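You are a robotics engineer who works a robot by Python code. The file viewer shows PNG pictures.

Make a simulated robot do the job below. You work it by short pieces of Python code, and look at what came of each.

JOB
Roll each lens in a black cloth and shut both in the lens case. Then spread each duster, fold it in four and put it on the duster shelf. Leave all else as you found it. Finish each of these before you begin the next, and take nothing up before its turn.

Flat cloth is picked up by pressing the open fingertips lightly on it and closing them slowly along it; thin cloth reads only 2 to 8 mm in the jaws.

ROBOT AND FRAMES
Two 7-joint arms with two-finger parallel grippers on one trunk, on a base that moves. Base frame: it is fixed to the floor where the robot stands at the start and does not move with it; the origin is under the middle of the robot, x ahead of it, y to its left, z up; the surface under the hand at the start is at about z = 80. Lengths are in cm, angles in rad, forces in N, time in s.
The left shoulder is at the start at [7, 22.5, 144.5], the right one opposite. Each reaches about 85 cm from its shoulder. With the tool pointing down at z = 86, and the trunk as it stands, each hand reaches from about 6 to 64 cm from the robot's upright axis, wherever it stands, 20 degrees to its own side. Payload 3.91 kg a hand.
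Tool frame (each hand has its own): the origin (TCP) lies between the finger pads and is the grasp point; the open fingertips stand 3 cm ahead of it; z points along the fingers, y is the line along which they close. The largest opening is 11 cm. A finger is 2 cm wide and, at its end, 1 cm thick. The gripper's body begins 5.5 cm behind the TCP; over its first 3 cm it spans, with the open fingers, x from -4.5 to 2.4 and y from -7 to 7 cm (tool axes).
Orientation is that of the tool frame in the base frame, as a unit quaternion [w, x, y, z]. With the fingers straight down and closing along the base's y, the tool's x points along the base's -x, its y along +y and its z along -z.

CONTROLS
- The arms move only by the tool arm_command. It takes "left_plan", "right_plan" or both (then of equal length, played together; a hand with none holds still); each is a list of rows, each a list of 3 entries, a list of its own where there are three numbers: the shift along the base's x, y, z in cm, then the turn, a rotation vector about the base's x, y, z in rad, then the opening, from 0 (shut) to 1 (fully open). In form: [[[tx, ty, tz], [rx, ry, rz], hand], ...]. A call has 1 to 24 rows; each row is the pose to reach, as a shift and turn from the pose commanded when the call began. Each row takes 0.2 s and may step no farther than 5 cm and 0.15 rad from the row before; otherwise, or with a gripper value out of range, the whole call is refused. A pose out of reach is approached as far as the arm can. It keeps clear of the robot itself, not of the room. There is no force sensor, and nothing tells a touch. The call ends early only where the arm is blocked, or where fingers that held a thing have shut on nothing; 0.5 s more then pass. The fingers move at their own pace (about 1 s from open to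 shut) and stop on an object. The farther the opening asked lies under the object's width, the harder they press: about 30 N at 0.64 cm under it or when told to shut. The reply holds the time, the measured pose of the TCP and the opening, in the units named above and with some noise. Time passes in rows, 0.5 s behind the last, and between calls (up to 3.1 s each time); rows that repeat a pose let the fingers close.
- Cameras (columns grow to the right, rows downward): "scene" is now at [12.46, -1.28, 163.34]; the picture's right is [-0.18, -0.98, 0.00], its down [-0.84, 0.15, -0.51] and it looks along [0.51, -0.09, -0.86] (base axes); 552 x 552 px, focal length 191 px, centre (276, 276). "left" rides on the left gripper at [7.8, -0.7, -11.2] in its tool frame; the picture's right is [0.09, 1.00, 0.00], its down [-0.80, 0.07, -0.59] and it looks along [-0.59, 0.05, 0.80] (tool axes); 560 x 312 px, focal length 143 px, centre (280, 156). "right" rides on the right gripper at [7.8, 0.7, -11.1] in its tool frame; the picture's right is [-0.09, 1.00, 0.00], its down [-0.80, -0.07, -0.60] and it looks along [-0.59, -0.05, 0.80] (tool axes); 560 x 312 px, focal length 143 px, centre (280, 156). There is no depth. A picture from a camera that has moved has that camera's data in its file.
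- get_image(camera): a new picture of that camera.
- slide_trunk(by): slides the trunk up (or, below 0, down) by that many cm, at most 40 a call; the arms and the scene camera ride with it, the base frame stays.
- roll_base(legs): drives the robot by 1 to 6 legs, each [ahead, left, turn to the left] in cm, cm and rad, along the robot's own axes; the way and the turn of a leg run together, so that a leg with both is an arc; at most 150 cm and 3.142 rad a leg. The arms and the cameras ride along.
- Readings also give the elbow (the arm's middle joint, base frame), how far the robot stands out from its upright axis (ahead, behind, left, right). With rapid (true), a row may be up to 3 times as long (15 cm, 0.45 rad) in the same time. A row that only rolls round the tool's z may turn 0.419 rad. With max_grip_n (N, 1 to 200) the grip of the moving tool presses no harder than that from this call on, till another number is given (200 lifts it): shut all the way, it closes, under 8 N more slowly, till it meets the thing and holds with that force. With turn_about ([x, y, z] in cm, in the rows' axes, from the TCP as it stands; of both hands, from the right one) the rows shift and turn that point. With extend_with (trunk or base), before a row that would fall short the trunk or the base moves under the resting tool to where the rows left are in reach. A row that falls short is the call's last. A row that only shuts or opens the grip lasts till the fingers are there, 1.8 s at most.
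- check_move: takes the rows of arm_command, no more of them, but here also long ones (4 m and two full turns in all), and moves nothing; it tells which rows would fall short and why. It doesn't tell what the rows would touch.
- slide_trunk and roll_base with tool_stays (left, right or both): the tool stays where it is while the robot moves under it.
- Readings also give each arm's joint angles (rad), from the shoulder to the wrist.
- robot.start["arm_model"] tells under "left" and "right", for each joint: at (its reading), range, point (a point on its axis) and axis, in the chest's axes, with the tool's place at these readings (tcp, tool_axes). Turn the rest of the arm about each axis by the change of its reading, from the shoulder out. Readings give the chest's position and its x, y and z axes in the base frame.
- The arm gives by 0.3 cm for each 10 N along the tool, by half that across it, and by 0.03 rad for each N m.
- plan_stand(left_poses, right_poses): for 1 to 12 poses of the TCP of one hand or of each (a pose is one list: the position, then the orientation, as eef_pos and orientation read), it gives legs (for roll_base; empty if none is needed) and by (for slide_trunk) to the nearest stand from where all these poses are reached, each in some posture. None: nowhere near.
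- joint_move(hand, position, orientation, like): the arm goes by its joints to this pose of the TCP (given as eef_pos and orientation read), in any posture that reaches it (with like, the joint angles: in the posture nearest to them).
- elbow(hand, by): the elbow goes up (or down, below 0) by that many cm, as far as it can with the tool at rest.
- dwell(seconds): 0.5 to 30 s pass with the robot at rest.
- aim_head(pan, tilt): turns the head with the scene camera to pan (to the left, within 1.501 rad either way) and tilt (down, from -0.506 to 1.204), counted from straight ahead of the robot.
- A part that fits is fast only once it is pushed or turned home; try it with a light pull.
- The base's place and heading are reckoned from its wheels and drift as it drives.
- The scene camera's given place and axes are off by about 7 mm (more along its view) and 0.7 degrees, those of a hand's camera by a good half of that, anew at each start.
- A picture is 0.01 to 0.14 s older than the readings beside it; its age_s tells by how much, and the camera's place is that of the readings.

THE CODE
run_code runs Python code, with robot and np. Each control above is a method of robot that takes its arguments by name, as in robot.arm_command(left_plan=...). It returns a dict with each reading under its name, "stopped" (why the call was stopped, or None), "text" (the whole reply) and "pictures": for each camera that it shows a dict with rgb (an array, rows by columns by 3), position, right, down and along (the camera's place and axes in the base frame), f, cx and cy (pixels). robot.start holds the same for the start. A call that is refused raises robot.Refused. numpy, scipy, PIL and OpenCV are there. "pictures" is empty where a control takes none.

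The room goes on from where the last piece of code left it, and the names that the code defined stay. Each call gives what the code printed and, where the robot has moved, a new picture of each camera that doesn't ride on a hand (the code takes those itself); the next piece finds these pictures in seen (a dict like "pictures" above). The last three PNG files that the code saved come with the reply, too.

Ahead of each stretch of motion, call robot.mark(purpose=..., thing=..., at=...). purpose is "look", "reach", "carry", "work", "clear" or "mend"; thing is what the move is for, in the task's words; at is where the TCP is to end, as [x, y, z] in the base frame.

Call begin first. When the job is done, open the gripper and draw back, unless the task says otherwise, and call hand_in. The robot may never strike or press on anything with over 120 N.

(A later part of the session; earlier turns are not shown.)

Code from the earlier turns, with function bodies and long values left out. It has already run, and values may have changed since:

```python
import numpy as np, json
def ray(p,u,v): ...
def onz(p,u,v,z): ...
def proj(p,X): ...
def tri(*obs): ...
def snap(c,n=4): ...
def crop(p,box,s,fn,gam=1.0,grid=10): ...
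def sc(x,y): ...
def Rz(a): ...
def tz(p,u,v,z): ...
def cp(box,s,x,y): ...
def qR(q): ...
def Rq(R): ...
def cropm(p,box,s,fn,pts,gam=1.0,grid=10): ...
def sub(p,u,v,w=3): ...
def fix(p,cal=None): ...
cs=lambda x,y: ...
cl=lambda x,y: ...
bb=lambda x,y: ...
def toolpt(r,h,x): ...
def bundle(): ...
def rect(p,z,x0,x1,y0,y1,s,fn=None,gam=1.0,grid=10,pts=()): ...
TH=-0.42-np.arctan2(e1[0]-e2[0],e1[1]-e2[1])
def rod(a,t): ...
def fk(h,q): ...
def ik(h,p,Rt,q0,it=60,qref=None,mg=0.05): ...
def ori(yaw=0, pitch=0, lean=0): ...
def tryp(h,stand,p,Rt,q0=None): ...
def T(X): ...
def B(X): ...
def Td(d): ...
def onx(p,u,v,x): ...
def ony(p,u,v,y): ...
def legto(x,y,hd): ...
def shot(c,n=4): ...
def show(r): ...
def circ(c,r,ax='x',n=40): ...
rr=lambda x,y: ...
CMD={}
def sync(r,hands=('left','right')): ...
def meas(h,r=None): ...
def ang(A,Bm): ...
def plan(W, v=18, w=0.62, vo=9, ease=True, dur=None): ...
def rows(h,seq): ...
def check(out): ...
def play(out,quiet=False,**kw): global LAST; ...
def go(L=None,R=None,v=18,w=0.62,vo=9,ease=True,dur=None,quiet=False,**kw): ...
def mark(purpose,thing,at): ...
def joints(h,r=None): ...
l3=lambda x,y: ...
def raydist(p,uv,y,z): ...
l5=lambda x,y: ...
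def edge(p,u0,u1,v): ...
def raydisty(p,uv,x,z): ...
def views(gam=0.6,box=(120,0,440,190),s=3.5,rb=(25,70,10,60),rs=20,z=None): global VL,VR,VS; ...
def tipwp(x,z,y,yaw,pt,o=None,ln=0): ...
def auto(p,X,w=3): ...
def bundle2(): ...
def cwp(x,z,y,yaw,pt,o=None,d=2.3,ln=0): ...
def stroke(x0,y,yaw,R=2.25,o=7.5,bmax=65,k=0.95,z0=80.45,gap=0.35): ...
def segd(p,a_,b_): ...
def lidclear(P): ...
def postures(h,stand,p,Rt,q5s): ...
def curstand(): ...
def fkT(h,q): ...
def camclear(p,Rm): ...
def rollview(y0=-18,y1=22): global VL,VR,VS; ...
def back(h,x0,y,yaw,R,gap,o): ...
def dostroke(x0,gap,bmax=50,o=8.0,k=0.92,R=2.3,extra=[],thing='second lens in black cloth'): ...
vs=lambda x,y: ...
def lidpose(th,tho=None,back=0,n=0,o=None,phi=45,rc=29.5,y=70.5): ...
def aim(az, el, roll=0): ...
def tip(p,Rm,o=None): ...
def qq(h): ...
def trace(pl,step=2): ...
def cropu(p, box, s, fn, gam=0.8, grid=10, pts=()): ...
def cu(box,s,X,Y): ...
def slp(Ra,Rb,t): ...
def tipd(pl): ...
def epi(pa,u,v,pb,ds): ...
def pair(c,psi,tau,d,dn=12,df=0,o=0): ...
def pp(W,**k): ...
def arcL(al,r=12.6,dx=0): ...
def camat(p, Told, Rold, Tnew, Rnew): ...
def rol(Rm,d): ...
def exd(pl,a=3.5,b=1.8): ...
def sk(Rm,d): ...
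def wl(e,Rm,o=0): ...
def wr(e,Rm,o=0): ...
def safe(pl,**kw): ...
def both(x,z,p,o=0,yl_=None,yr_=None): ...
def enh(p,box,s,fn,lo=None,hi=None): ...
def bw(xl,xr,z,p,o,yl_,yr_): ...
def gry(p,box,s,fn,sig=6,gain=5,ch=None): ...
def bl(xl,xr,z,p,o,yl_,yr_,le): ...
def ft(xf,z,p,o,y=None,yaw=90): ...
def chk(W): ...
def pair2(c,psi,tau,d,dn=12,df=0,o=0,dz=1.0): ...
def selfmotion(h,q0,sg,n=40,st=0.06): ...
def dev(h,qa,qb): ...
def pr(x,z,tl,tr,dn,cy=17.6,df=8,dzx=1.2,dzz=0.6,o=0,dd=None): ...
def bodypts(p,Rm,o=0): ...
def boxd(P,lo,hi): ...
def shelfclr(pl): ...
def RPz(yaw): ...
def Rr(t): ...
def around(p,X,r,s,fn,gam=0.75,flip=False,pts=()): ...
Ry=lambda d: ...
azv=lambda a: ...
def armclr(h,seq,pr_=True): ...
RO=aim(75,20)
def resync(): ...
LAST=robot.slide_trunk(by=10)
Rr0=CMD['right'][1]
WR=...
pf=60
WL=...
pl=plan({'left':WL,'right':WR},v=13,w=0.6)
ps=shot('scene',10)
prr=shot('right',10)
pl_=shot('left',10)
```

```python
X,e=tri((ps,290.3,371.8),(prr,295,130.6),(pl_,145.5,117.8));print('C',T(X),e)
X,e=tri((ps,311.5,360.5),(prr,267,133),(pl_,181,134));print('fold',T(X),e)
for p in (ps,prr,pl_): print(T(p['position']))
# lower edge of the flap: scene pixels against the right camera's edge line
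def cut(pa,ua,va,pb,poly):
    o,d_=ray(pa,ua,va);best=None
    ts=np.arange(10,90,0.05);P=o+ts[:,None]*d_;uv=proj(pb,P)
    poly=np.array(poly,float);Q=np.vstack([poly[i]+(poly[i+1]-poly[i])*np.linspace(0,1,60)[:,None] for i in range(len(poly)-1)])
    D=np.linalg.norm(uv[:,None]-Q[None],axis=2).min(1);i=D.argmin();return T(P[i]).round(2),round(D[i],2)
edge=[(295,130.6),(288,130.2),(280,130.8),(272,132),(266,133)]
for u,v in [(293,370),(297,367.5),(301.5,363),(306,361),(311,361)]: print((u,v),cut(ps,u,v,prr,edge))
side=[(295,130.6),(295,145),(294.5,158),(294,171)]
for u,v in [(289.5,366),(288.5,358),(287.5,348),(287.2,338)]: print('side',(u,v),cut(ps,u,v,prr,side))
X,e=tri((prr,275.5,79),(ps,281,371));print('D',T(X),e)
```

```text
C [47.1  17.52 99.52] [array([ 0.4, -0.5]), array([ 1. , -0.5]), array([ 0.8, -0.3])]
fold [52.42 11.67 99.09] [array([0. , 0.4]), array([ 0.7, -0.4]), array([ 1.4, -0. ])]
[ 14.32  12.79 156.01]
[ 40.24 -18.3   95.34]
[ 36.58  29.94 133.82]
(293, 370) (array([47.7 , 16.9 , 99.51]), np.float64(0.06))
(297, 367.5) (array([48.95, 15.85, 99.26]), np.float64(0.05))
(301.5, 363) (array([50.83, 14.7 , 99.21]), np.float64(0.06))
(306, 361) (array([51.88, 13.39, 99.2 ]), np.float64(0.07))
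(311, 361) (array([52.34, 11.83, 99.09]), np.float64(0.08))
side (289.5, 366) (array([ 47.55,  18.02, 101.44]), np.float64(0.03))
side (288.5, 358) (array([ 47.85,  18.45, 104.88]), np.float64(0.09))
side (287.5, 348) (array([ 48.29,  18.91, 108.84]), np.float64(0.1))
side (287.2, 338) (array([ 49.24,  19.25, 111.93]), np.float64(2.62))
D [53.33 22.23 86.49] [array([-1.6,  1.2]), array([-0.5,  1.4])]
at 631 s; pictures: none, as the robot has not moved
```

```python
print([ (np.round(j['range'],2)) for j in robot.start['arm_model']['left']['joints']] if 'joints' in robot.start['arm_model']['left'] else robot.start['arm_model']['left'].keys())
C0=np.array([47.1,17.52,99.52])-np.array([50,22,127])
RL=CMD['left'][1];Rr0=CMD['right'][1]
for (tx,ty,azl,pl_p) in [(52,18,45,60),(52,22,55,60),(52,24,70,60),(52,20,70,45),(52,24,90,45),(50,22,90,35)]:
    tp=np.array([tx,ty,127.]);C=tp+Rz(np.radians(azl))@C0;azr=-42+azl+10
    Rn=aim(azr,22)
    WL=[tip(((50+tx)/2,(22+ty)/2,127),Rz(np.radians(azl/2))@ori(-90,(60+pl_p)/2),0),tip(tp,Rz(np.radians(azl))@ori(-90,pl_p),0),tip(tp,Rz(np.radians(azl))@ori(-90,pl_p),0)]
    WR=[tip((44,2,101),slp(Rr0,Rn,0.5),3),tip(C-Rn[:,2]*7+[0,0,1],Rn,3),tip(C+Rn[:,2]*2.5+[0,0,1],Rn,3)]
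    pl=plan({'left':WL,'right':WR},v=13,w=0.6)
    print(tx,ty,azl,pl_p,azr,C.round(1),check(pl)[:330])
```

```text
dict_keys(['at', 'range', 'point', 'axis', 'slides', 'tcp', 'tool_axes'])
52 18 45 60 13 [53.1 12.8 99.5] left hand would fall short: row 4, 5, 6, 7, 8, 9, 10, 11, 12, 13, 14, 15 (row 4: the arm would meet the robot's body; short by 0.9 cm and 0.122 rad; no clear posture reaches the last pose from here; it does with the base -7.1 cm ahead and -7.1 to the left; it does with the tool turned by [-0.087, 0.244, 0.0] rad about the base a
52 22 55 60 23 [54.  17.1 99.5] left hand would fall short: row 3, 4, 5, 6, 7, 8, 9, 10, 11, 12, 13, 14, 15, 16 (row 3: the arm would meet the robot's body; short by 0.3 cm and 0.07 rad; no clear posture reaches the last pose from here; it does with the base -7.1 cm ahead and -7.1 to the left; it does with the tool turned by [-0.122, 0.227, 0.0] rad about the 
52 24 70 60 38 [55.2 19.7 99.5] left hand would fall short: row 3, 4, 5, 6, 7, 8, 9, 10, 11, 12, 13, 14, 15, 16, 17 (row 3: the arm would meet the robot's body; short by 0.2 cm and 0.07 rad; no clear posture reaches the last pose from here; it does with the base 0.0 cm ahead and -10.0 to the left; it does with the tool turned by [-0.192, 0.07, -0.157] rad abou
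52 20 70 45 38 [55.2 15.7 99.5] left hand would fall short: row 3, 4, 5, 6, 7, 8, 9, 10, 11, 12, 13, 14, 15, 16, 17 (row 3: joint 6 at its end (1 is at the shoulder); short by 0.3 cm and 0.052 rad; no clear posture reaches the last pose from here; it does with the base 0.0 cm ahead and -10.0 to the left; it does with the tool turned by [-0.192, 0.192, 0.0] rad
52 24 90 45 58 [56.5 21.1 99.5] left hand would fall short: row 3, 4, 5, 6, 7, 8, 9, 10, 11, 12, 13, 14, 15, 16, 17, 18, 19 (row 3: the arm would meet the robot's body; short by 0.2 cm and 0.07 rad; no clear posture reaches the last pose from here; it does with the base 7.1 cm ahead and -7.1 to the left; it does with the tool turned by [-0.227, -0.035, -0.122]
50 22 90 35 58 [54.5 19.1 99.5] left hand would fall short: row 3, 4, 5, 6, 7, 8, 9, 10, 11, 12, 13, 14, 15, 16, 17, 18, 19, 20 (row 3: joint 6 at its end (1 is at the shoulder); short by 0.2 cm and 0.052 rad; no clear posture reaches the last pose from here; it does with the base 10.0 cm ahead and 0.0 to the left; it does with the tool turned by [-0.244, 0.10
at 631 s; pictures: scene
```

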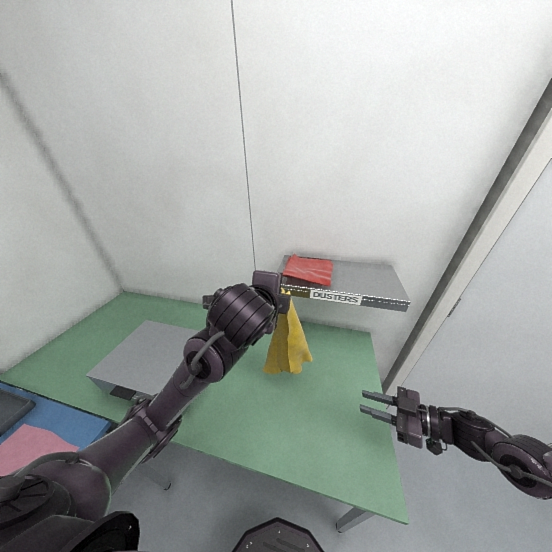

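```python
print(np.round(robot.start['arm_model']['left']['range'],2))
for (tx,ty,azl,pl_p,res) in [(59,14,15,60,12),(59,18,25,65,12),(60,22,35,70,12),(60,26,45,75,12),(60,20,35,80,10),(60,24,50,85,10)]:
    tp=np.array([tx,ty,127.]);C=tp+Rz(np.radians(azl))@C0;azr=-42+azl+res
    Rn=aim(azr,22)
    WL=[tip(((50+2*tx)/3,(22+ty)/2,127),Rz(np.radians(azl/3))@ori(-90,(60+pl_p)/2),0),tip(tp,Rz(np.radians(azl))@ori(-90,pl_p),0),tip(tp,Rz(np.radians(azl))@ori(-90,pl_p),0)]
    WR=[tip((47,3,101),slp(Rr0,Rn,0.5),3),tip(C-Rn[:,2]*7+[0,0,1],Rn,3),tip(C+Rn[:,2]*2.5+[0,0,1],Rn,3)]
    pl=plan({'left':WL,'right':WR},v=13,w=0.6)
    print(tx,ty,azl,pl_p,azr,C.round(1),len(pl['left']),check(pl)[:260])
```

```text
[[-1.15  2.97]
 [-0.4   2.57]
 [-2.57  2.57]
 [ 0.03  2.51]
 [-1.47  1.47]
 [-2.01  2.01]
 [-3.    3.  ]]
59 14 15 60 -15 [57.4  8.9 99.5] 19 right hand would fall short: row 15, 16 (row 15: the arm would meet the robot's body; short by 1.1 cm and 0.052 rad; another posture of the arm reaches the last pose; with extend_with the robot looks for a place from which the rows are in reach)
59 18 25 65 -5 [58.3 12.7 99.5] 18 left hand would fall short: row 10, 11, 12, 13, 14, 15, 16, 17, 18 (row 10: the arm would meet the robot's body; short by 0.9 cm and 0.052 rad; the last pose is in reach with the trunk moved by -5.0 cm; with extend_with the robot looks for a place from which t
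60 22 35 70 5 [60.2 16.7 99.5] 17 left hand would fall short: row 7, 8, 9, 10, 11, 12, 13, 14, 15, 16, 17 (row 7: the arm would meet the robot's body; short by 0.7 cm and 0.052 rad; another posture of the arm reaches the last pose; with extend_with the robot looks for a place from which the ro
60 26 45 75 15 [61.1 20.8 99.5] 18 left hand would fall short: row 6, 7, 8, 9, 10, 11, 12, 13, 14, 15, 16, 17, 18 (row 6: the arm would meet the robot's body; short by 1.1 cm and 0.087 rad; the last pose is in reach with the trunk moved by -10.0 cm; with extend_with the robot looks for a place 
60 20 35 80 3 [60.2 14.7 99.5] 17 left hand would fall short: row 6, 7, 8, 9, 10, 11, 12, 13, 14, 15, 16, 17 (row 6: the arm would meet the robot's body; short by 0.8 cm and 0.035 rad; the last pose is in reach with the trunk moved by -15.0 cm; with extend_with the robot looks for a place from
60 24 50 85 18 [61.6 18.9 99.5] 17 left hand would fall short: row 4, 5, 6, 7, 8, 9, 10, 11, 12, 13, 14, 15, 16, 17 (row 4: the arm would meet the robot's body; short by 0.7 cm and 0.035 rad; the last pose is in reach with the trunk moved by -45.0 cm; with extend_with the robot looks for a plac
at 631 s; pictures: scene
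```

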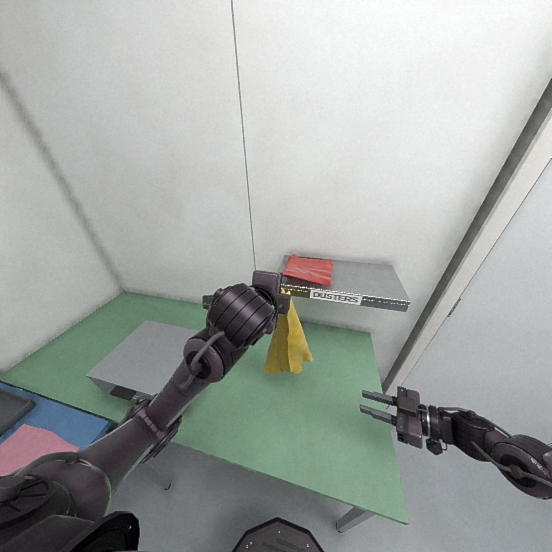

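```python
def trial(tx,ty,azl,pl_p,res,el=22,back=5,tzz=127.):
    tp=np.array([tx,ty,tzz]);C=tp+Rz(np.radians(azl))@C0;azr=-42+azl+res
    Rn=aim(azr,el)
    WL=[tip(((50+2*tx)/3,(22+ty)/2,127),Rz(np.radians(azl/3))@ori(-90,(60+pl_p)/2),0),tip(tp,Rz(np.radians(azl))@ori(-90,pl_p),0),tip(tp,Rz(np.radians(azl))@ori(-90,pl_p),0)]
    WR=[tip((48,0,101),slp(Rr0,Rn,0.55),3),tip(C-Rn[:,2]*back+[0,0,1],Rn,3),tip(C+Rn[:,2]*2.5+[0,0,1],Rn,3)]
    pl=plan({'left':WL,'right':WR},v=13,w=0.6)
    return pl,C,azr
for ty in (8,12,16):
  for azl in (15,22,30):
    for res in (5,14):
        pl,C,azr=trial(60,ty,azl,60,res)
        t=check(pl);print(ty,azl,res,azr,C.round(1),len(pl['left']),t[:150])
```

```text
8 15 5 -22 [58.4  2.9 99.5] 19 left hand would fall short: row 15, 16, 17, 18, 19 (row 15: the arm would meet the robot's body; short by 0.4 cm and 0.017 rad; the last pose is in re
8 15 14 -13 [58.4  2.9 99.5] 18 left hand would fall short: row 14, 15, 16, 17, 18 (row 14: the arm would meet the robot's body; short by 0.5 cm and 0.017 rad; the last pose is in re
8 22 5 -15 [59.   2.8 99.5] 18 left hand would fall short: row 11, 12, 13, 14, 15, 16, 17, 18 (row 11: the arm would meet the robot's body; short by 1.7 cm and 0.035 rad; the last p
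8 22 14 -6 [59.   2.8 99.5] 17 left hand would fall short: row 10, 11, 12, 13, 14, 15, 16, 17 (row 10: the arm would meet the robot's body; short by 1.0 cm and 0.017 rad; the last p
8 30 5 -7 [59.7  2.7 99.5] 17 left hand would fall short: row 9, 10, 11, 12, 13, 14, 15, 16, 17 (row 9: the arm would meet the robot's body; short by 1.9 cm and 0.07 rad; no clear 
8 30 14 2 [59.7  2.7 99.5] 16 left hand would fall short: row 8, 9, 10, 11, 12, 13, 14, 15, 16 (row 8: the arm would meet the robot's body; short by 1.0 cm and 0.035 rad; no clear 
12 15 5 -22 [58.4  6.9 99.5] 19 right hand would fall short: row 15, 16, 17 (row 15: the arm would meet the robot's body; short by 1.0 cm and 0.07 rad; another posture of the arm rea
12 15 14 -13 [58.4  6.9 99.5] 18 every row is in reach
12 22 5 -15 [59.   6.8 99.5] 18 left hand would fall short: row 12, 13, 14, 15, 16, 17, 18 (row 12: the arm would meet the robot's body; short by 1.2 cm and 0.035 rad; the last pose 
12 22 14 -6 [59.   6.8 99.5] 17 left hand would fall short: row 11, 12, 13, 14, 15, 16, 17 (row 11: the arm would meet the robot's body; short by 1.4 cm and 0.035 rad; the last pose 
12 30 5 -7 [59.7  6.7 99.5] 17 left hand would fall short: row 9, 10, 11, 12, 13, 14, 15, 16, 17 (row 9: the arm would meet the robot's body; short by 0.8 cm and 0.035 rad; no clear
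12 30 14 2 [59.7  6.7 99.5] 16 left hand would fall short: row 9, 10, 11, 12, 13, 14, 15, 16 (row 9: the arm would meet the robot's body; short by 1.8 cm and 0.07 rad; no clear post
16 15 5 -22 [58.4 10.9 99.5] 19 right hand would fall short: row 14, 15, 16, 17, 18, 19 (row 14: the arm would meet the robot's body; short by 0.6 cm and 0.017 rad; another posture o
16 15 14 -13 [58.4 10.9 99.5] 18 right hand would fall short: row 15 (row 15: the arm would meet the robot's body; short by 0.8 cm and 0.017 rad; another posture of the arm reaches th
16 22 5 -15 [59.  10.8 99.5] 18 left hand would fall short: row 13, 14, 15, 16, 17, 18 (row 13: the arm would meet the robot's body; short by 0.7 cm and 0.035 rad; the last pose is i
16 22 14 -6 [59.  10.8 99.5] 17 left hand would fall short: row 12, 13, 14, 15, 16, 17 (row 12: the arm would meet the robot's body; short by 0.8 cm and 0.052 rad; the last pose is i
16 30 5 -7 [59.7 10.7 99.5] 18 left hand would fall short: row 9, 10, 11, 12, 13, 14, 15, 16, 17, 18 (row 9: the arm would meet the robot's body; short by 0.8 cm and 0.035 rad; anot
16 30 14 2 [59.7 10.7 99.5] 17 left hand would fall short: row 10, 11, 12, 13, 14, 15, 16, 17 (row 10: the arm would meet the robot's body; short by 1.2 cm and 0.052 rad; another po
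at 631 s; pictures: scene
```

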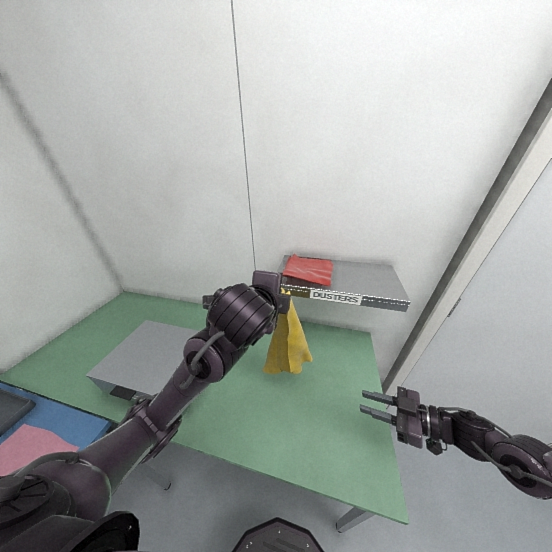

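```python
tp=np.array([60,12,127.]);azl=15;C=tp+Rz(np.radians(azl))@C0;azr=-11;Rn=aim(azr,20)
WL=[tip((56.7,17,127),Rz(np.radians(5))@ori(-90,60),0),tip(tp,Rz(np.radians(azl))@ori(-90,60),0),tip(tp,Rz(np.radians(azl))@ori(-90,60),0)]
WR=[tip((47.5,-1,99.5),slp(Rr0,Rn,0.45),3),tip((51,5,101.5),slp(Rr0,Rn,0.85),3),tip(C-Rn[:,2]*4.2+[0,0.3,1.2],Rn,3)]
pl=plan({'left':WL,'right':WR},v=13,w=0.6,dur=[1.2,1.2,0.8])
print(WR[-1][0],check(pl))
mark('reach','yellow duster',tip(C+Rn[:,2]*2.5+[0,0,1],Rn)[0])
if safe(pl):
    ps=shot('scene',6);prr=shot('right',6);pl_=shot('left',6)
    crop(ps,(240,240,400,420),5,'s.png',gam=0.9,grid=20)
    cropu(prr,(200,20,360,190),6,'r.png',grid=10);crop(pl_,(80,20,300,200),5,'l.png',gam=0.7,grid=20)
```

```text
[ 51.72   8.51 103.18] every row is in reach
left [ 57.45  11.25 128.57] err [-0.04 -0.07  0.07] aerr 0.003 w 0.26 q [ 1.26  0.26 -1.26  1.83  0.64 -1.94 -0.84] elb [ 35.42  38.64 124.6 ]
right [ 51.74   8.48 103.29] err [ 0.02 -0.03  0.11] aerr 0.003 w 3.07 q [ 0.3   0.07 -1.19  1.71  1.46 -0.68 -0.15] elb [ 16.7  -12.48 104.5 ]
t 637.1 chest 132.97 rows 18
at 637 s; pictures: scene, s.png, r.png, l.png
```

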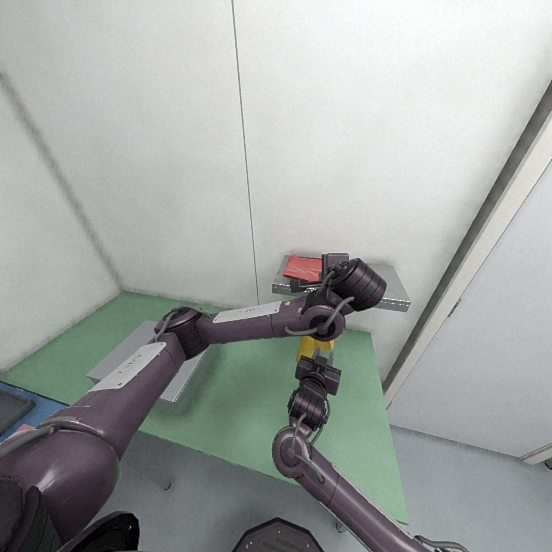

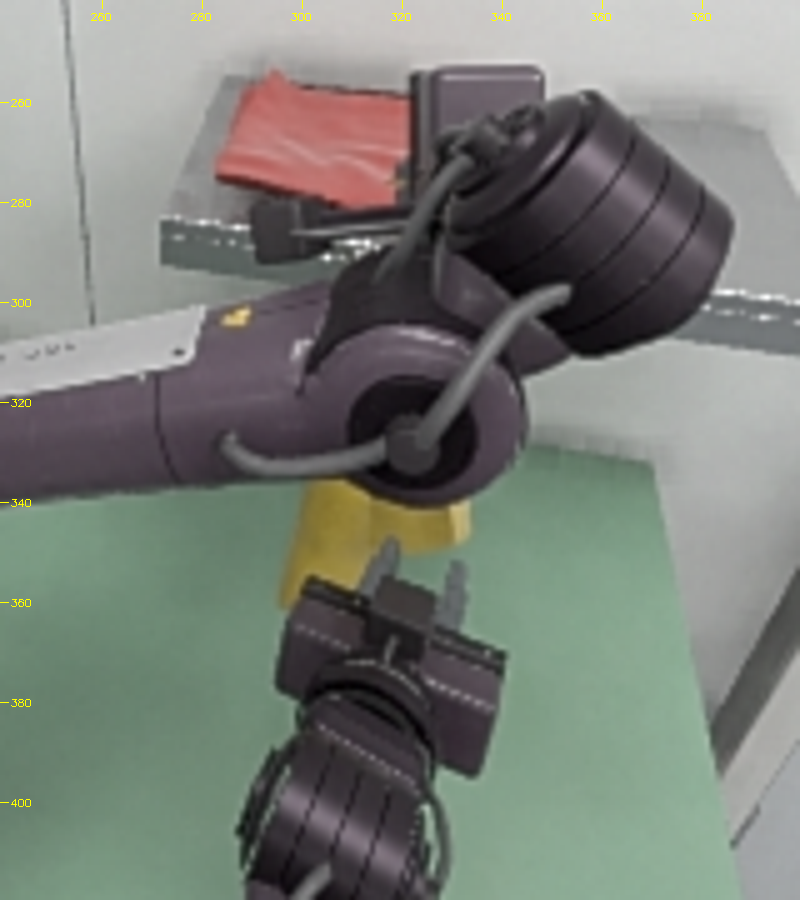

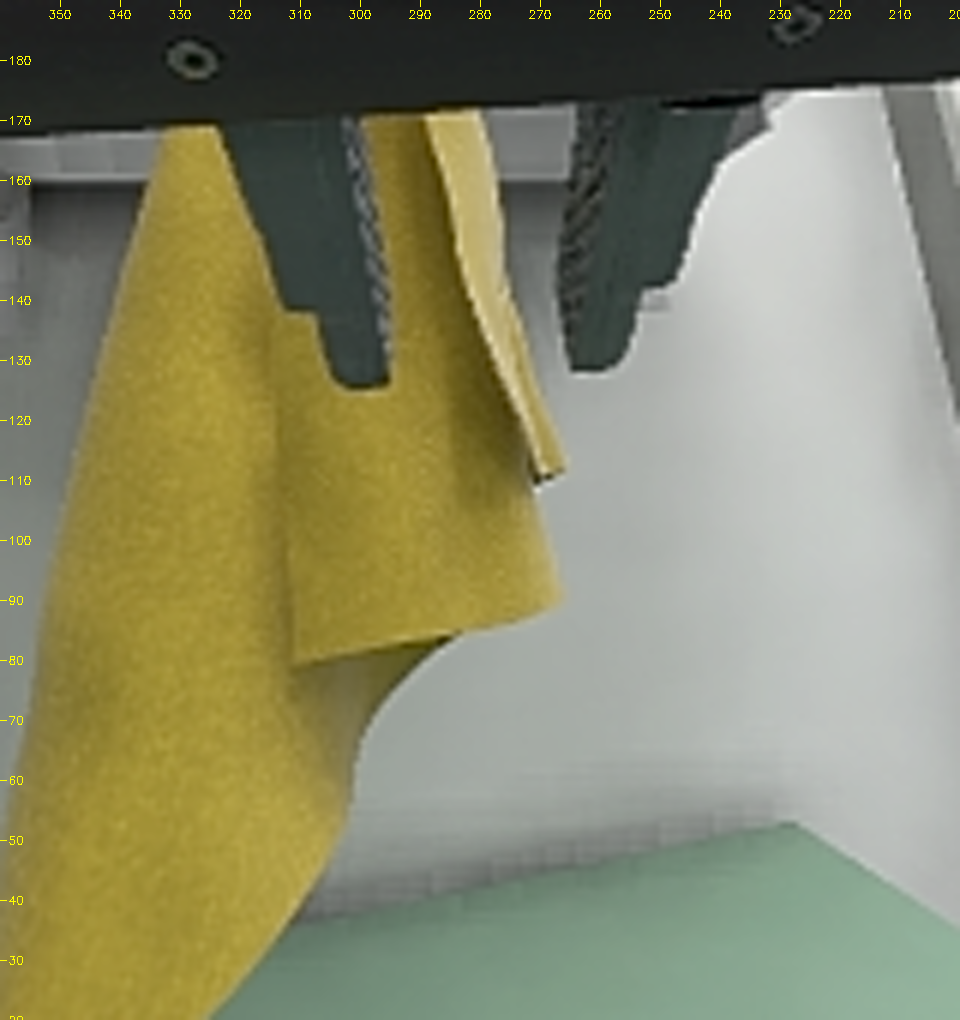

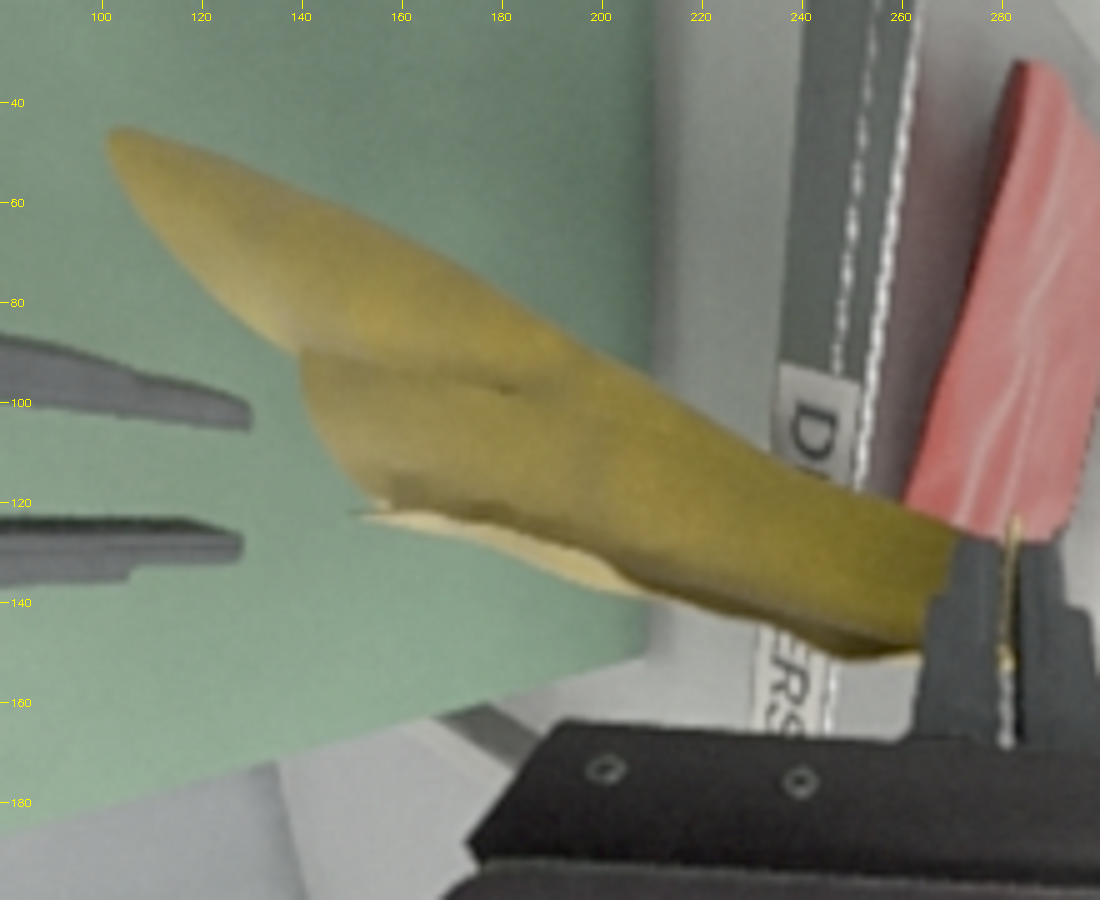

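```python
prr=shot('right',8);pl_=shot('left',8);ps=shot('scene',8)
cropu(prr,(245,70,325,180),10,'r.png',grid=10);crop(pl_,(110,85,230,150),9,'l.png',gam=0.7,grid=10);crop(ps,(290,330,345,370),16,'s.png',gam=0.9,grid=10)
```

```text
at 637 s; pictures: r.png, l.png, s.png
```

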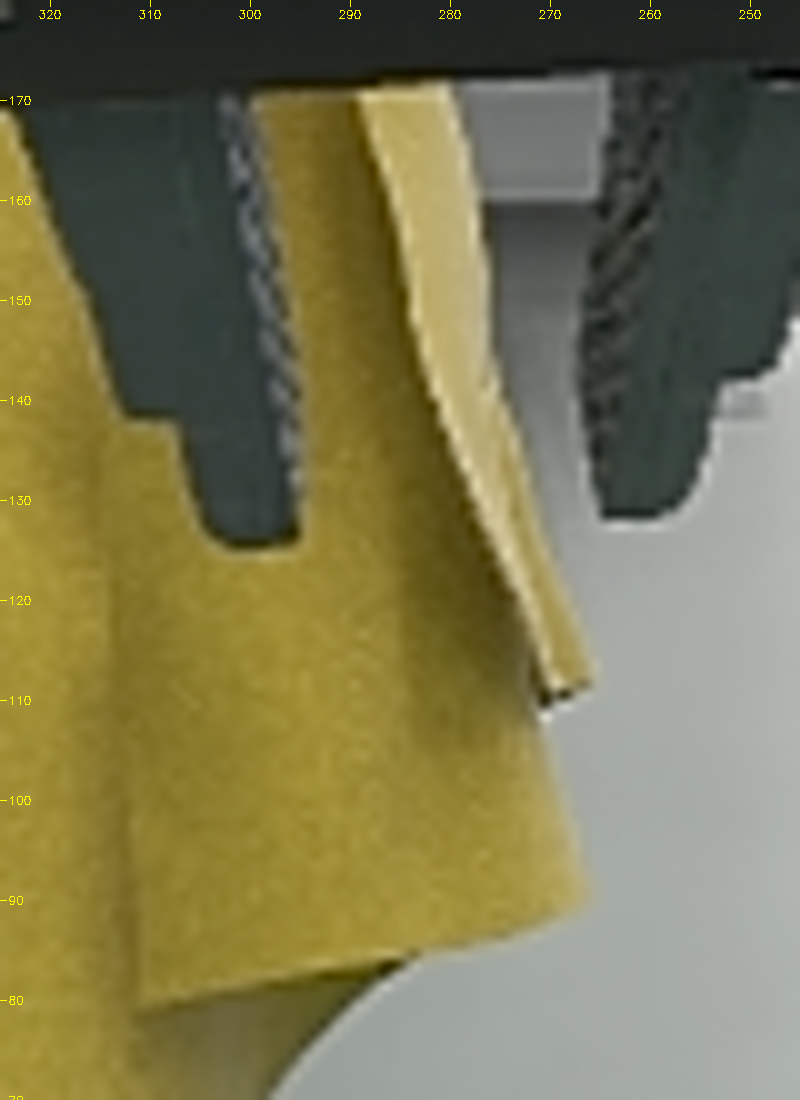

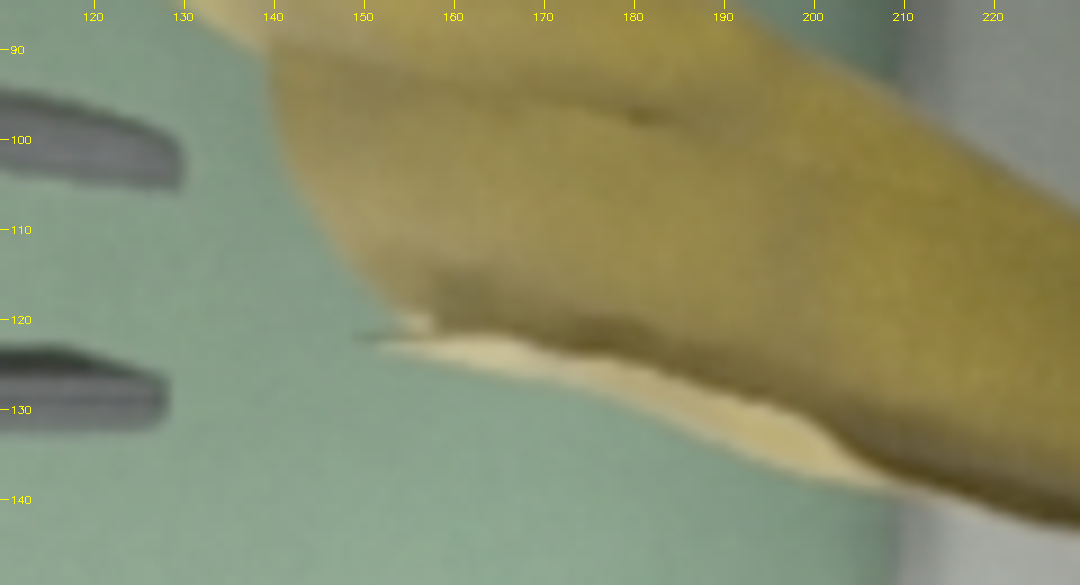

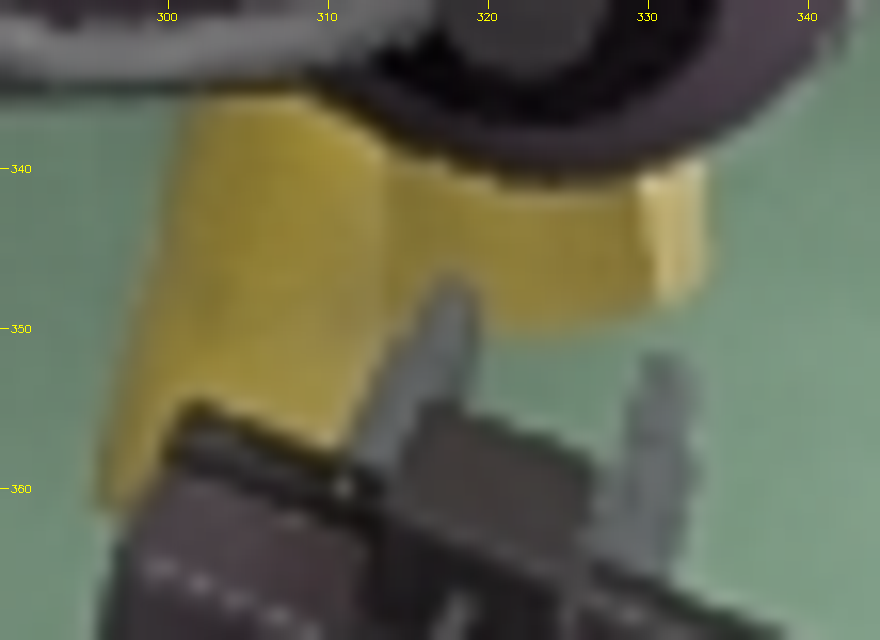

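```python
X,e=tri((prr,269.3,111),(pl_,149.5,122),(ps,330.8,349));Cc=T(X);print('C',Cc,e)
X,e=tri((prr,269.3,111),(pl_,149.5,122));print('C2',T(X),e)
sideL=[(149.5,122),(166,121.8),(180,124),(192,128.5),(199,131),(206,137.5),(230,143)]
for u,v in [(271,116),(273.5,121),(277,129),(280.5,138),(283.5,149),(287,164)]: print((u,v),cut(prr,u,v,pl_,sideL))
innerL=[(139.6,92),(140.5,100),(143.5,107),(148,114),(153,119.5),(157,121)]
for u,v in [(310,80),(300,82.3),(290,84),(280,86),(272,88),(266.5,90.5)]: print('inner',(u,v),cut(prr,u,v,pl_,innerL))
p,Rm,w=meas('right');print('tool coords of C',(Cc-p)@Rm)
```

```text
C [58.49  5.83 99.39] [array([ 1.1, -0.6]), array([-1.1,  0.5]), array([ 0.2, -0.5])]
C2 [58.63  5.79 99.43] [array([ 1.1, -0.3]), array([-0.1,  0.8])]
(271, 116) (array([ 68.85,   2.78, 100.19]), np.float64(0.06))
(273.5, 121) (array([ 67.84,   3.51, 101.2 ]), np.float64(0.06))
(277, 129) (array([ 65.67,   4.67, 102.63]), np.float64(0.03))
(280.5, 138) (array([ 58.19,   7.01, 103.16]), np.float64(0.01))
(283.5, 149) (array([ 57.67,   7.44, 104.62]), np.float64(0.07))
(287, 164) (array([ 61.31,   7.03, 108.13]), np.float64(0.0))
inner (310, 80) (array([59.12, 11.14, 96.21]), np.float64(1.44))
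inner (300, 82.3) (array([58.98,  9.91, 96.35]), np.float64(0.05))
inner (290, 84) (array([59.13,  8.61, 96.36]), np.float64(0.09))
inner (280, 86) (array([59.64,  7.17, 96.35]), np.float64(0.04))
inner (272, 88) (array([60.36,  5.83, 96.34]), np.float64(0.07))
inner (266.5, 90.5) (array([61.07,  4.76, 96.46]), np.float64(2.06))
tool coords of C [ 1.2  -1.3   8.04]
at 637 s; pictures: none, as the robot has not moved
```

```python
Rg=aim(-14,18)
for s in (12,-12):
    Rt=rol(Rg,s);print(s,'up',(-Rt[:,0]).round(2))
Rg=[rol(Rg,s) for s in (12,-12) if (-rol(Rg,s)[:,0])[1]>0.1][0]
G=np.array([60.45,5.65,100.75])
WR=[tip(G-Rg[:,2]*3.2,Rg,2.3),tip(G,Rg,2.2)]
pl=plan({'right':WR},v=[5,4.5],w=0.5)
print(check(pl))
if safe(pl):
    prr=shot('right',6);pl_=shot('left',6);ps=shot('scene',6)
    cropu(prr,(245,70,325,180),10,'r.png',grid=10);crop(pl_,(110,85,230,150),9,'l.png',gam=0.7,grid=10);crop(ps,(290,330,345,370),16,'s.png',gam=0.9,grid=10)
```

```text
12 up [ 0.24 -0.27  0.93]
-12 up [0.34 0.13 0.93]
every row is in reach
right [ 57.66   6.31 101.78] err [-0.02 -0.03  0.1 ] aerr 0.005 w 2.37 q [ 0.27  0.   -0.96  1.54  1.22 -0.57 -0.25] elb [ 16.21 -10.5  104.4 ]
t 639.7 chest 132.94 rows 9
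at 640 s; pictures: scene, r.png, l.png, s.png
```

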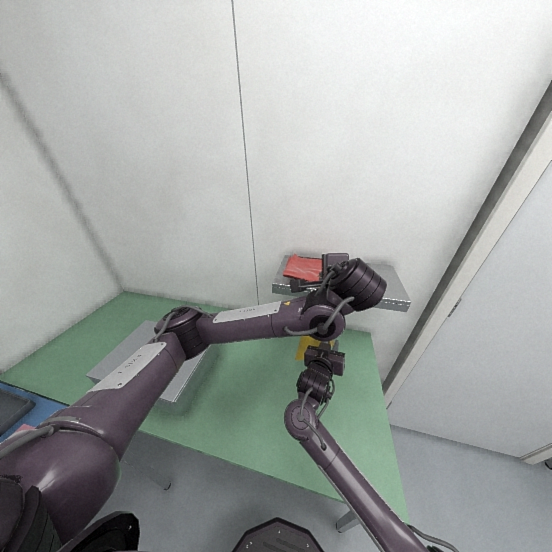

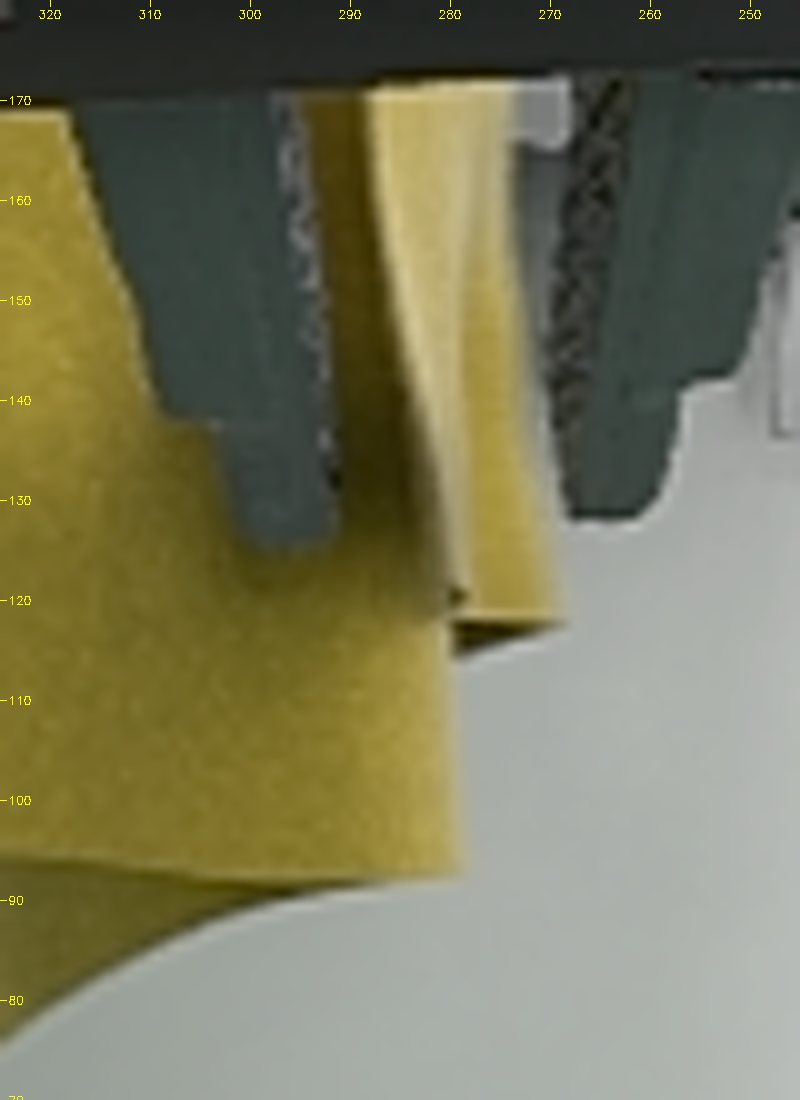

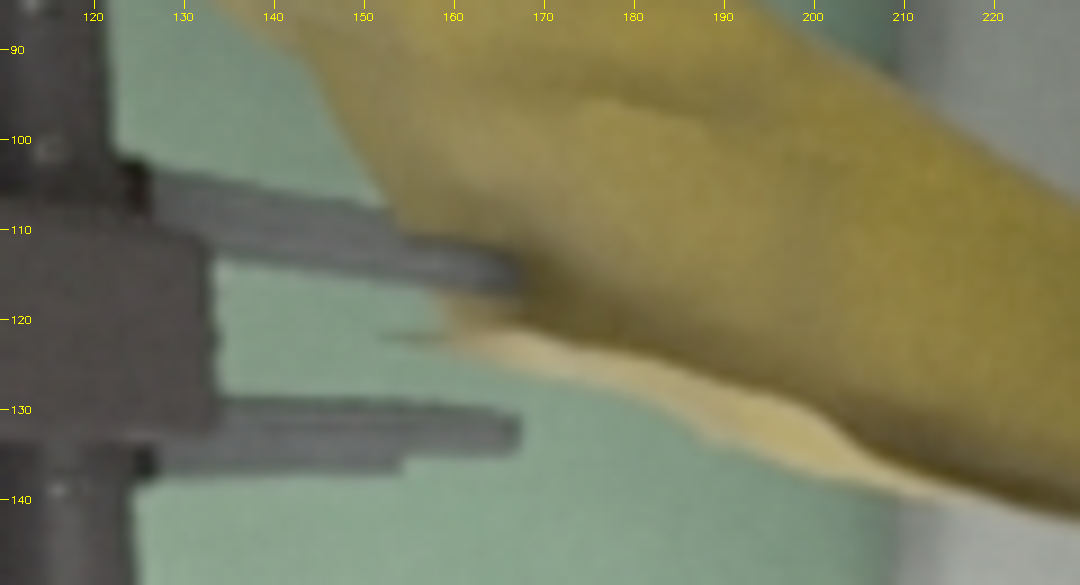

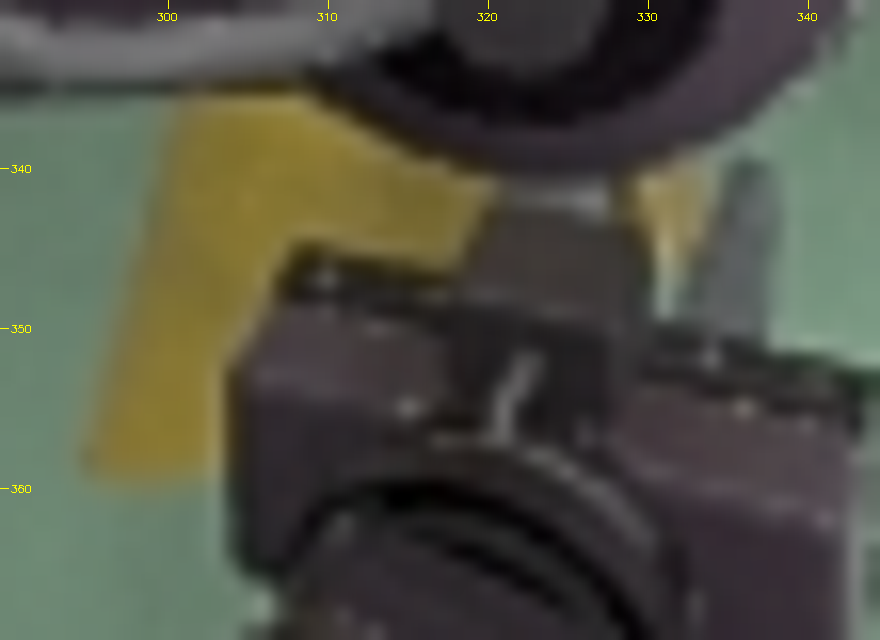

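```python
X,e=tri((prr,279,121),(pl_,152.3,121.8));Cc=T(X);print('C',Cc,e)
p,Rm,w=meas('right');print('tool coords of C',(Cc-p)@Rm)
sideL=[(152.3,121.8),(166,121.5),(180,124),(192,128.5),(199,131)]
for u,v in [(281,127),(282.5,134),(284,142),(286,152),(288,168)]:
    o,d_=ray(prr,u,v)
    # plane of the flap: through C, along the tool's z and x
    n=Rz(TH)@Rm[:,1];print((u,v),(cut(prr,u,v,pl_,sideL)[0]-p)@Rm)
print(proj(pl_,B(p+Rm@[0,0,3])),proj(pl_,B(p+Rm@[-1,0,3])),proj(pl_,B(p+Rm@[1,0,1])))
```

```text
C [59.18  5.71 99.18] [array([ 1.6, -0.1]), array([-0. ,  0.8])]
tool coords of C [1.97 0.21 2.35]
(281, 127) [-1.33 -0.    8.04]
(282.5, 134) [-1.8   0.16  6.75]
(284, 142) [0.31 0.42 1.01]
(286, 152) [-0.79  0.54  0.83]
(288, 168) [-2.32  0.64  0.08]
[164.24 125.  ] [168.75 125.53] [149.94 123.64]
at 640 s; pictures: none, as the robot has not moved
```

```python
p,Rm,o=CMD['right']
p1=p+Rm@[0.4,0.1,0.6]
pl=plan({'right':[(p1,Rm,1.6),(p1+Rm@[0,0.1,0],Rm,0)]},dur=[0.4,0.8],ease=False)
play(pl)
prr=shot('right',6);pl_=shot('left',6)
cropu(prr,(245,70,325,180),10,'r.png',grid=10);crop(pl_,(110,85,230,150),9,'l.png',gam=0.7,grid=10)
```

```text
right [ 58.09   6.32 101.2 ] err [-0.04 -0.03  0.12] aerr 0.005 w 0.19 q [ 0.28 -0.   -0.95  1.51  1.2  -0.56 -0.23] elb [ 16.3  -10.46 104.4 ]
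t 643.2 chest 132.94 rows 6
at 643 s; pictures: scene, r.png, l.png
```

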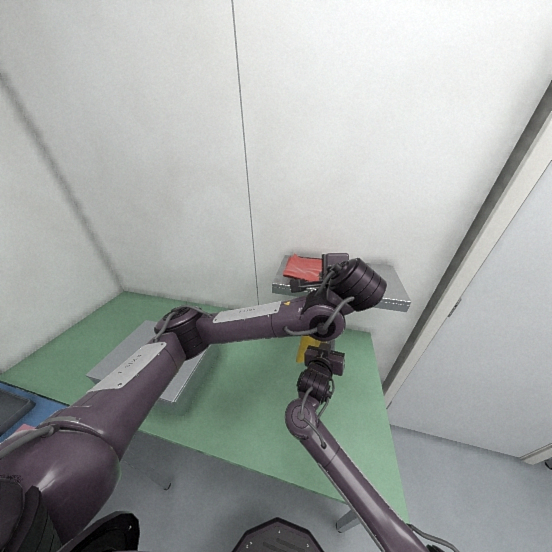

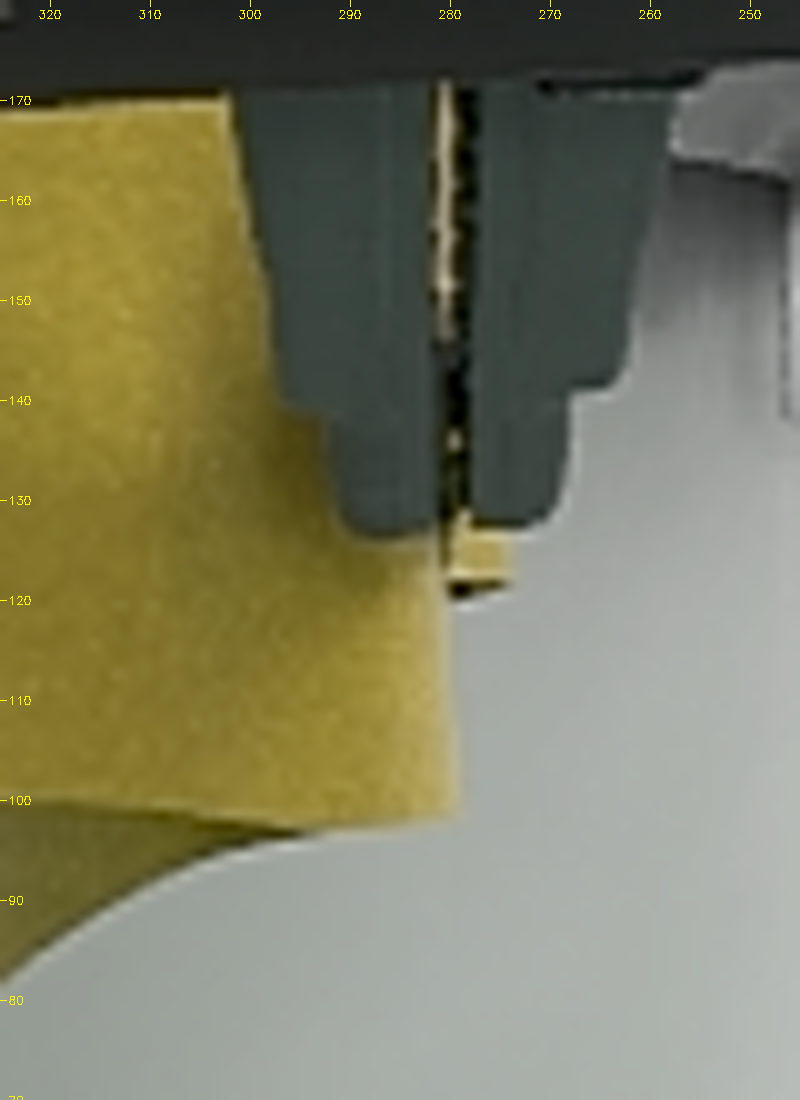

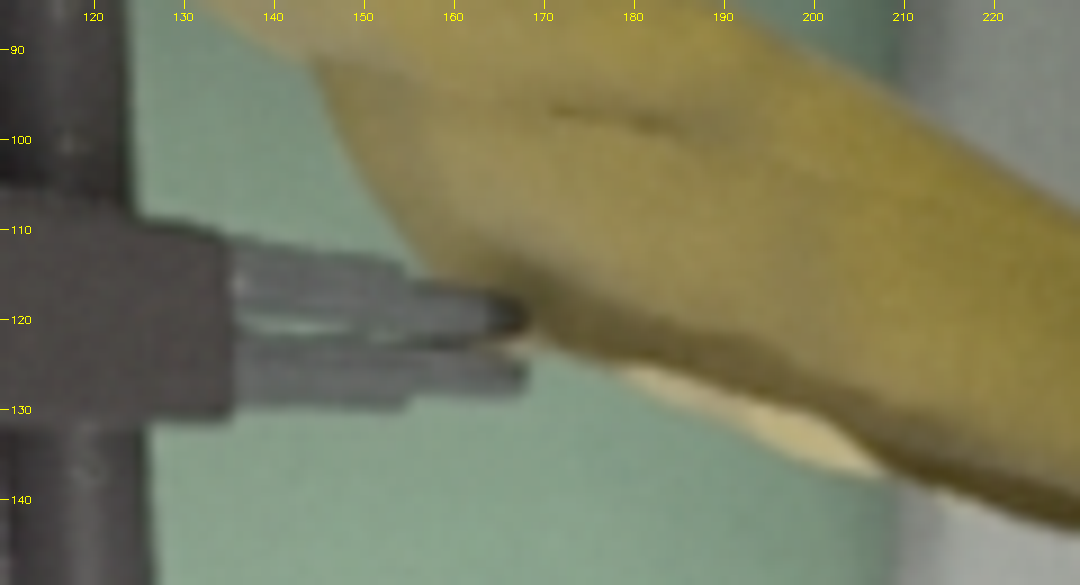

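```python
RL=CMD['left'][1];RR=CMD['right'][1];yc=10.4
tl=CMD['left'][0]+3*RL[:,2];tr=CMD['right'][0]+3*RR[:,2];print(tl,tr,np.linalg.norm(tl-tr),np.degrees(ang(RR,ori(90,60))))
W=[]
for t,phi,dd,c in [(0.3,34,28.2,(59,9.0,114.6)),(0.65,62,29.2,(57.6,9.8,116)),(1,90,30.2,(56.5,yc,117))]:
    a=np.array([0,np.sin(np.radians(phi)),np.cos(np.radians(phi))])*dd/2
    W.append((tip(np.array(c)+a,slp(RL,ori(-90,60),t),0),tip(np.array(c)-a,slp(RR,ori(90,60),t),0)))
pl=pp(W,v=11,w=0.55)
print(len(pl['left']),check(pl),shelfclr(pl))
print([round(np.linalg.norm(a[0]+3*a[1][:,2]-b[0]-3*b[1][:,2]),1) for a,b in zip(pl['left'],pl['right'])])
```

```text
[ 60.  12. 127.] [ 60.9    5.65 100.15] 27.60173723115143 85.22776383118642
16 every row is in reach {'left': [9.9, 9.9, 10.0, 10.0, 10.0, 9.9, 9.8, 9.6, 9.4, 9.2, 9.0, 8.7, 8.6, 8.5, 8.6, 8.7], 'right': [13.2, 13.2, 12.7, 12.2, 11.7, 11.1, 10.3, 9.6, 8.9, 8.4, 8.1, 8.0, 8.2, 8.4, 8.6, 8.7]}
[np.float64(27.7), np.float64(27.7), np.float64(27.8), np.float64(28.0), np.float64(28.2), np.float64(28.4), np.float64(28.6), np.float64(28.8), np.float64(29.0), np.float64(29.2), np.float64(29.2), np.float64(29.4), np.float64(29.6), np.float64(29.8), np.float64(30.1), np.float64(30.2)]
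at 643 s; pictures: scene
```

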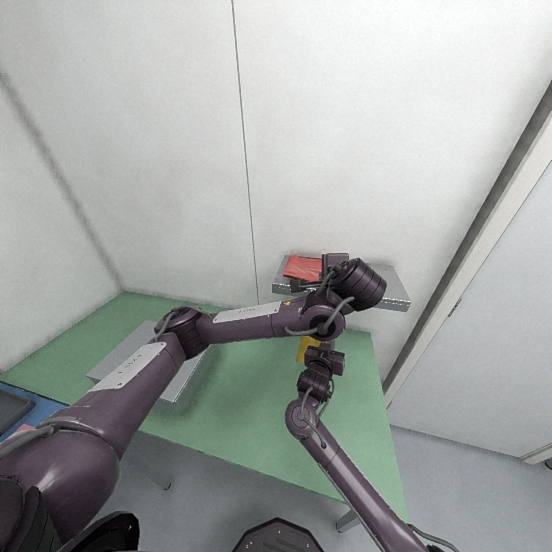

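```python
W=[]
for t,phi,dd,c in [(0.3,34,28.0,(59,9.0,114.6)),(0.65,62,28.8,(57.6,9.8,116)),(1,90,29.6,(56.5,yc,117))]:
    a=np.array([0,np.sin(np.radians(phi)),np.cos(np.radians(phi))])*dd/2
    W.append((tip(np.array(c)+a,slp(RL,ori(-90,60),t),0),tip(np.array(c)-a,slp(RR,ori(90,60),t),0)))
pl=pp(W,v=11,w=0.55)
mark('work','yellow duster',W[-1][1][0])
safe(pl)
ps=shot('scene',8);prr=shot('right',6);pl_=shot('left',6)
crop(ps,(230,270,410,410),6,'s.png',gam=0.9,grid=20)
crop(prr,(0,0,560,312),2,'r.png',grid=50);crop(pl_,(0,0,560,312),2,'l.png',gam=0.8,grid=50)
```

```text
left [ 53.91  25.23 118.56] err [0.   0.03 0.06] aerr 0.008 w 0.26 q [ 0.38  0.48 -0.69  2.26  0.86 -1.41 -1.61] elb [ 18.61  45.77 108.4 ]
right [ 53.92  -4.47 118.57] err [ 0.02 -0.07  0.07] aerr 0.005 w 0.19 q [ 0.29  0.48 -0.53  2.29  0.35 -1.4  -1.22] elb [ 16.48 -25.18 107.6 ]
t 647.2 chest 132.98 rows 16
at 649 s; pictures: scene, s.png, r.png, l.png
```

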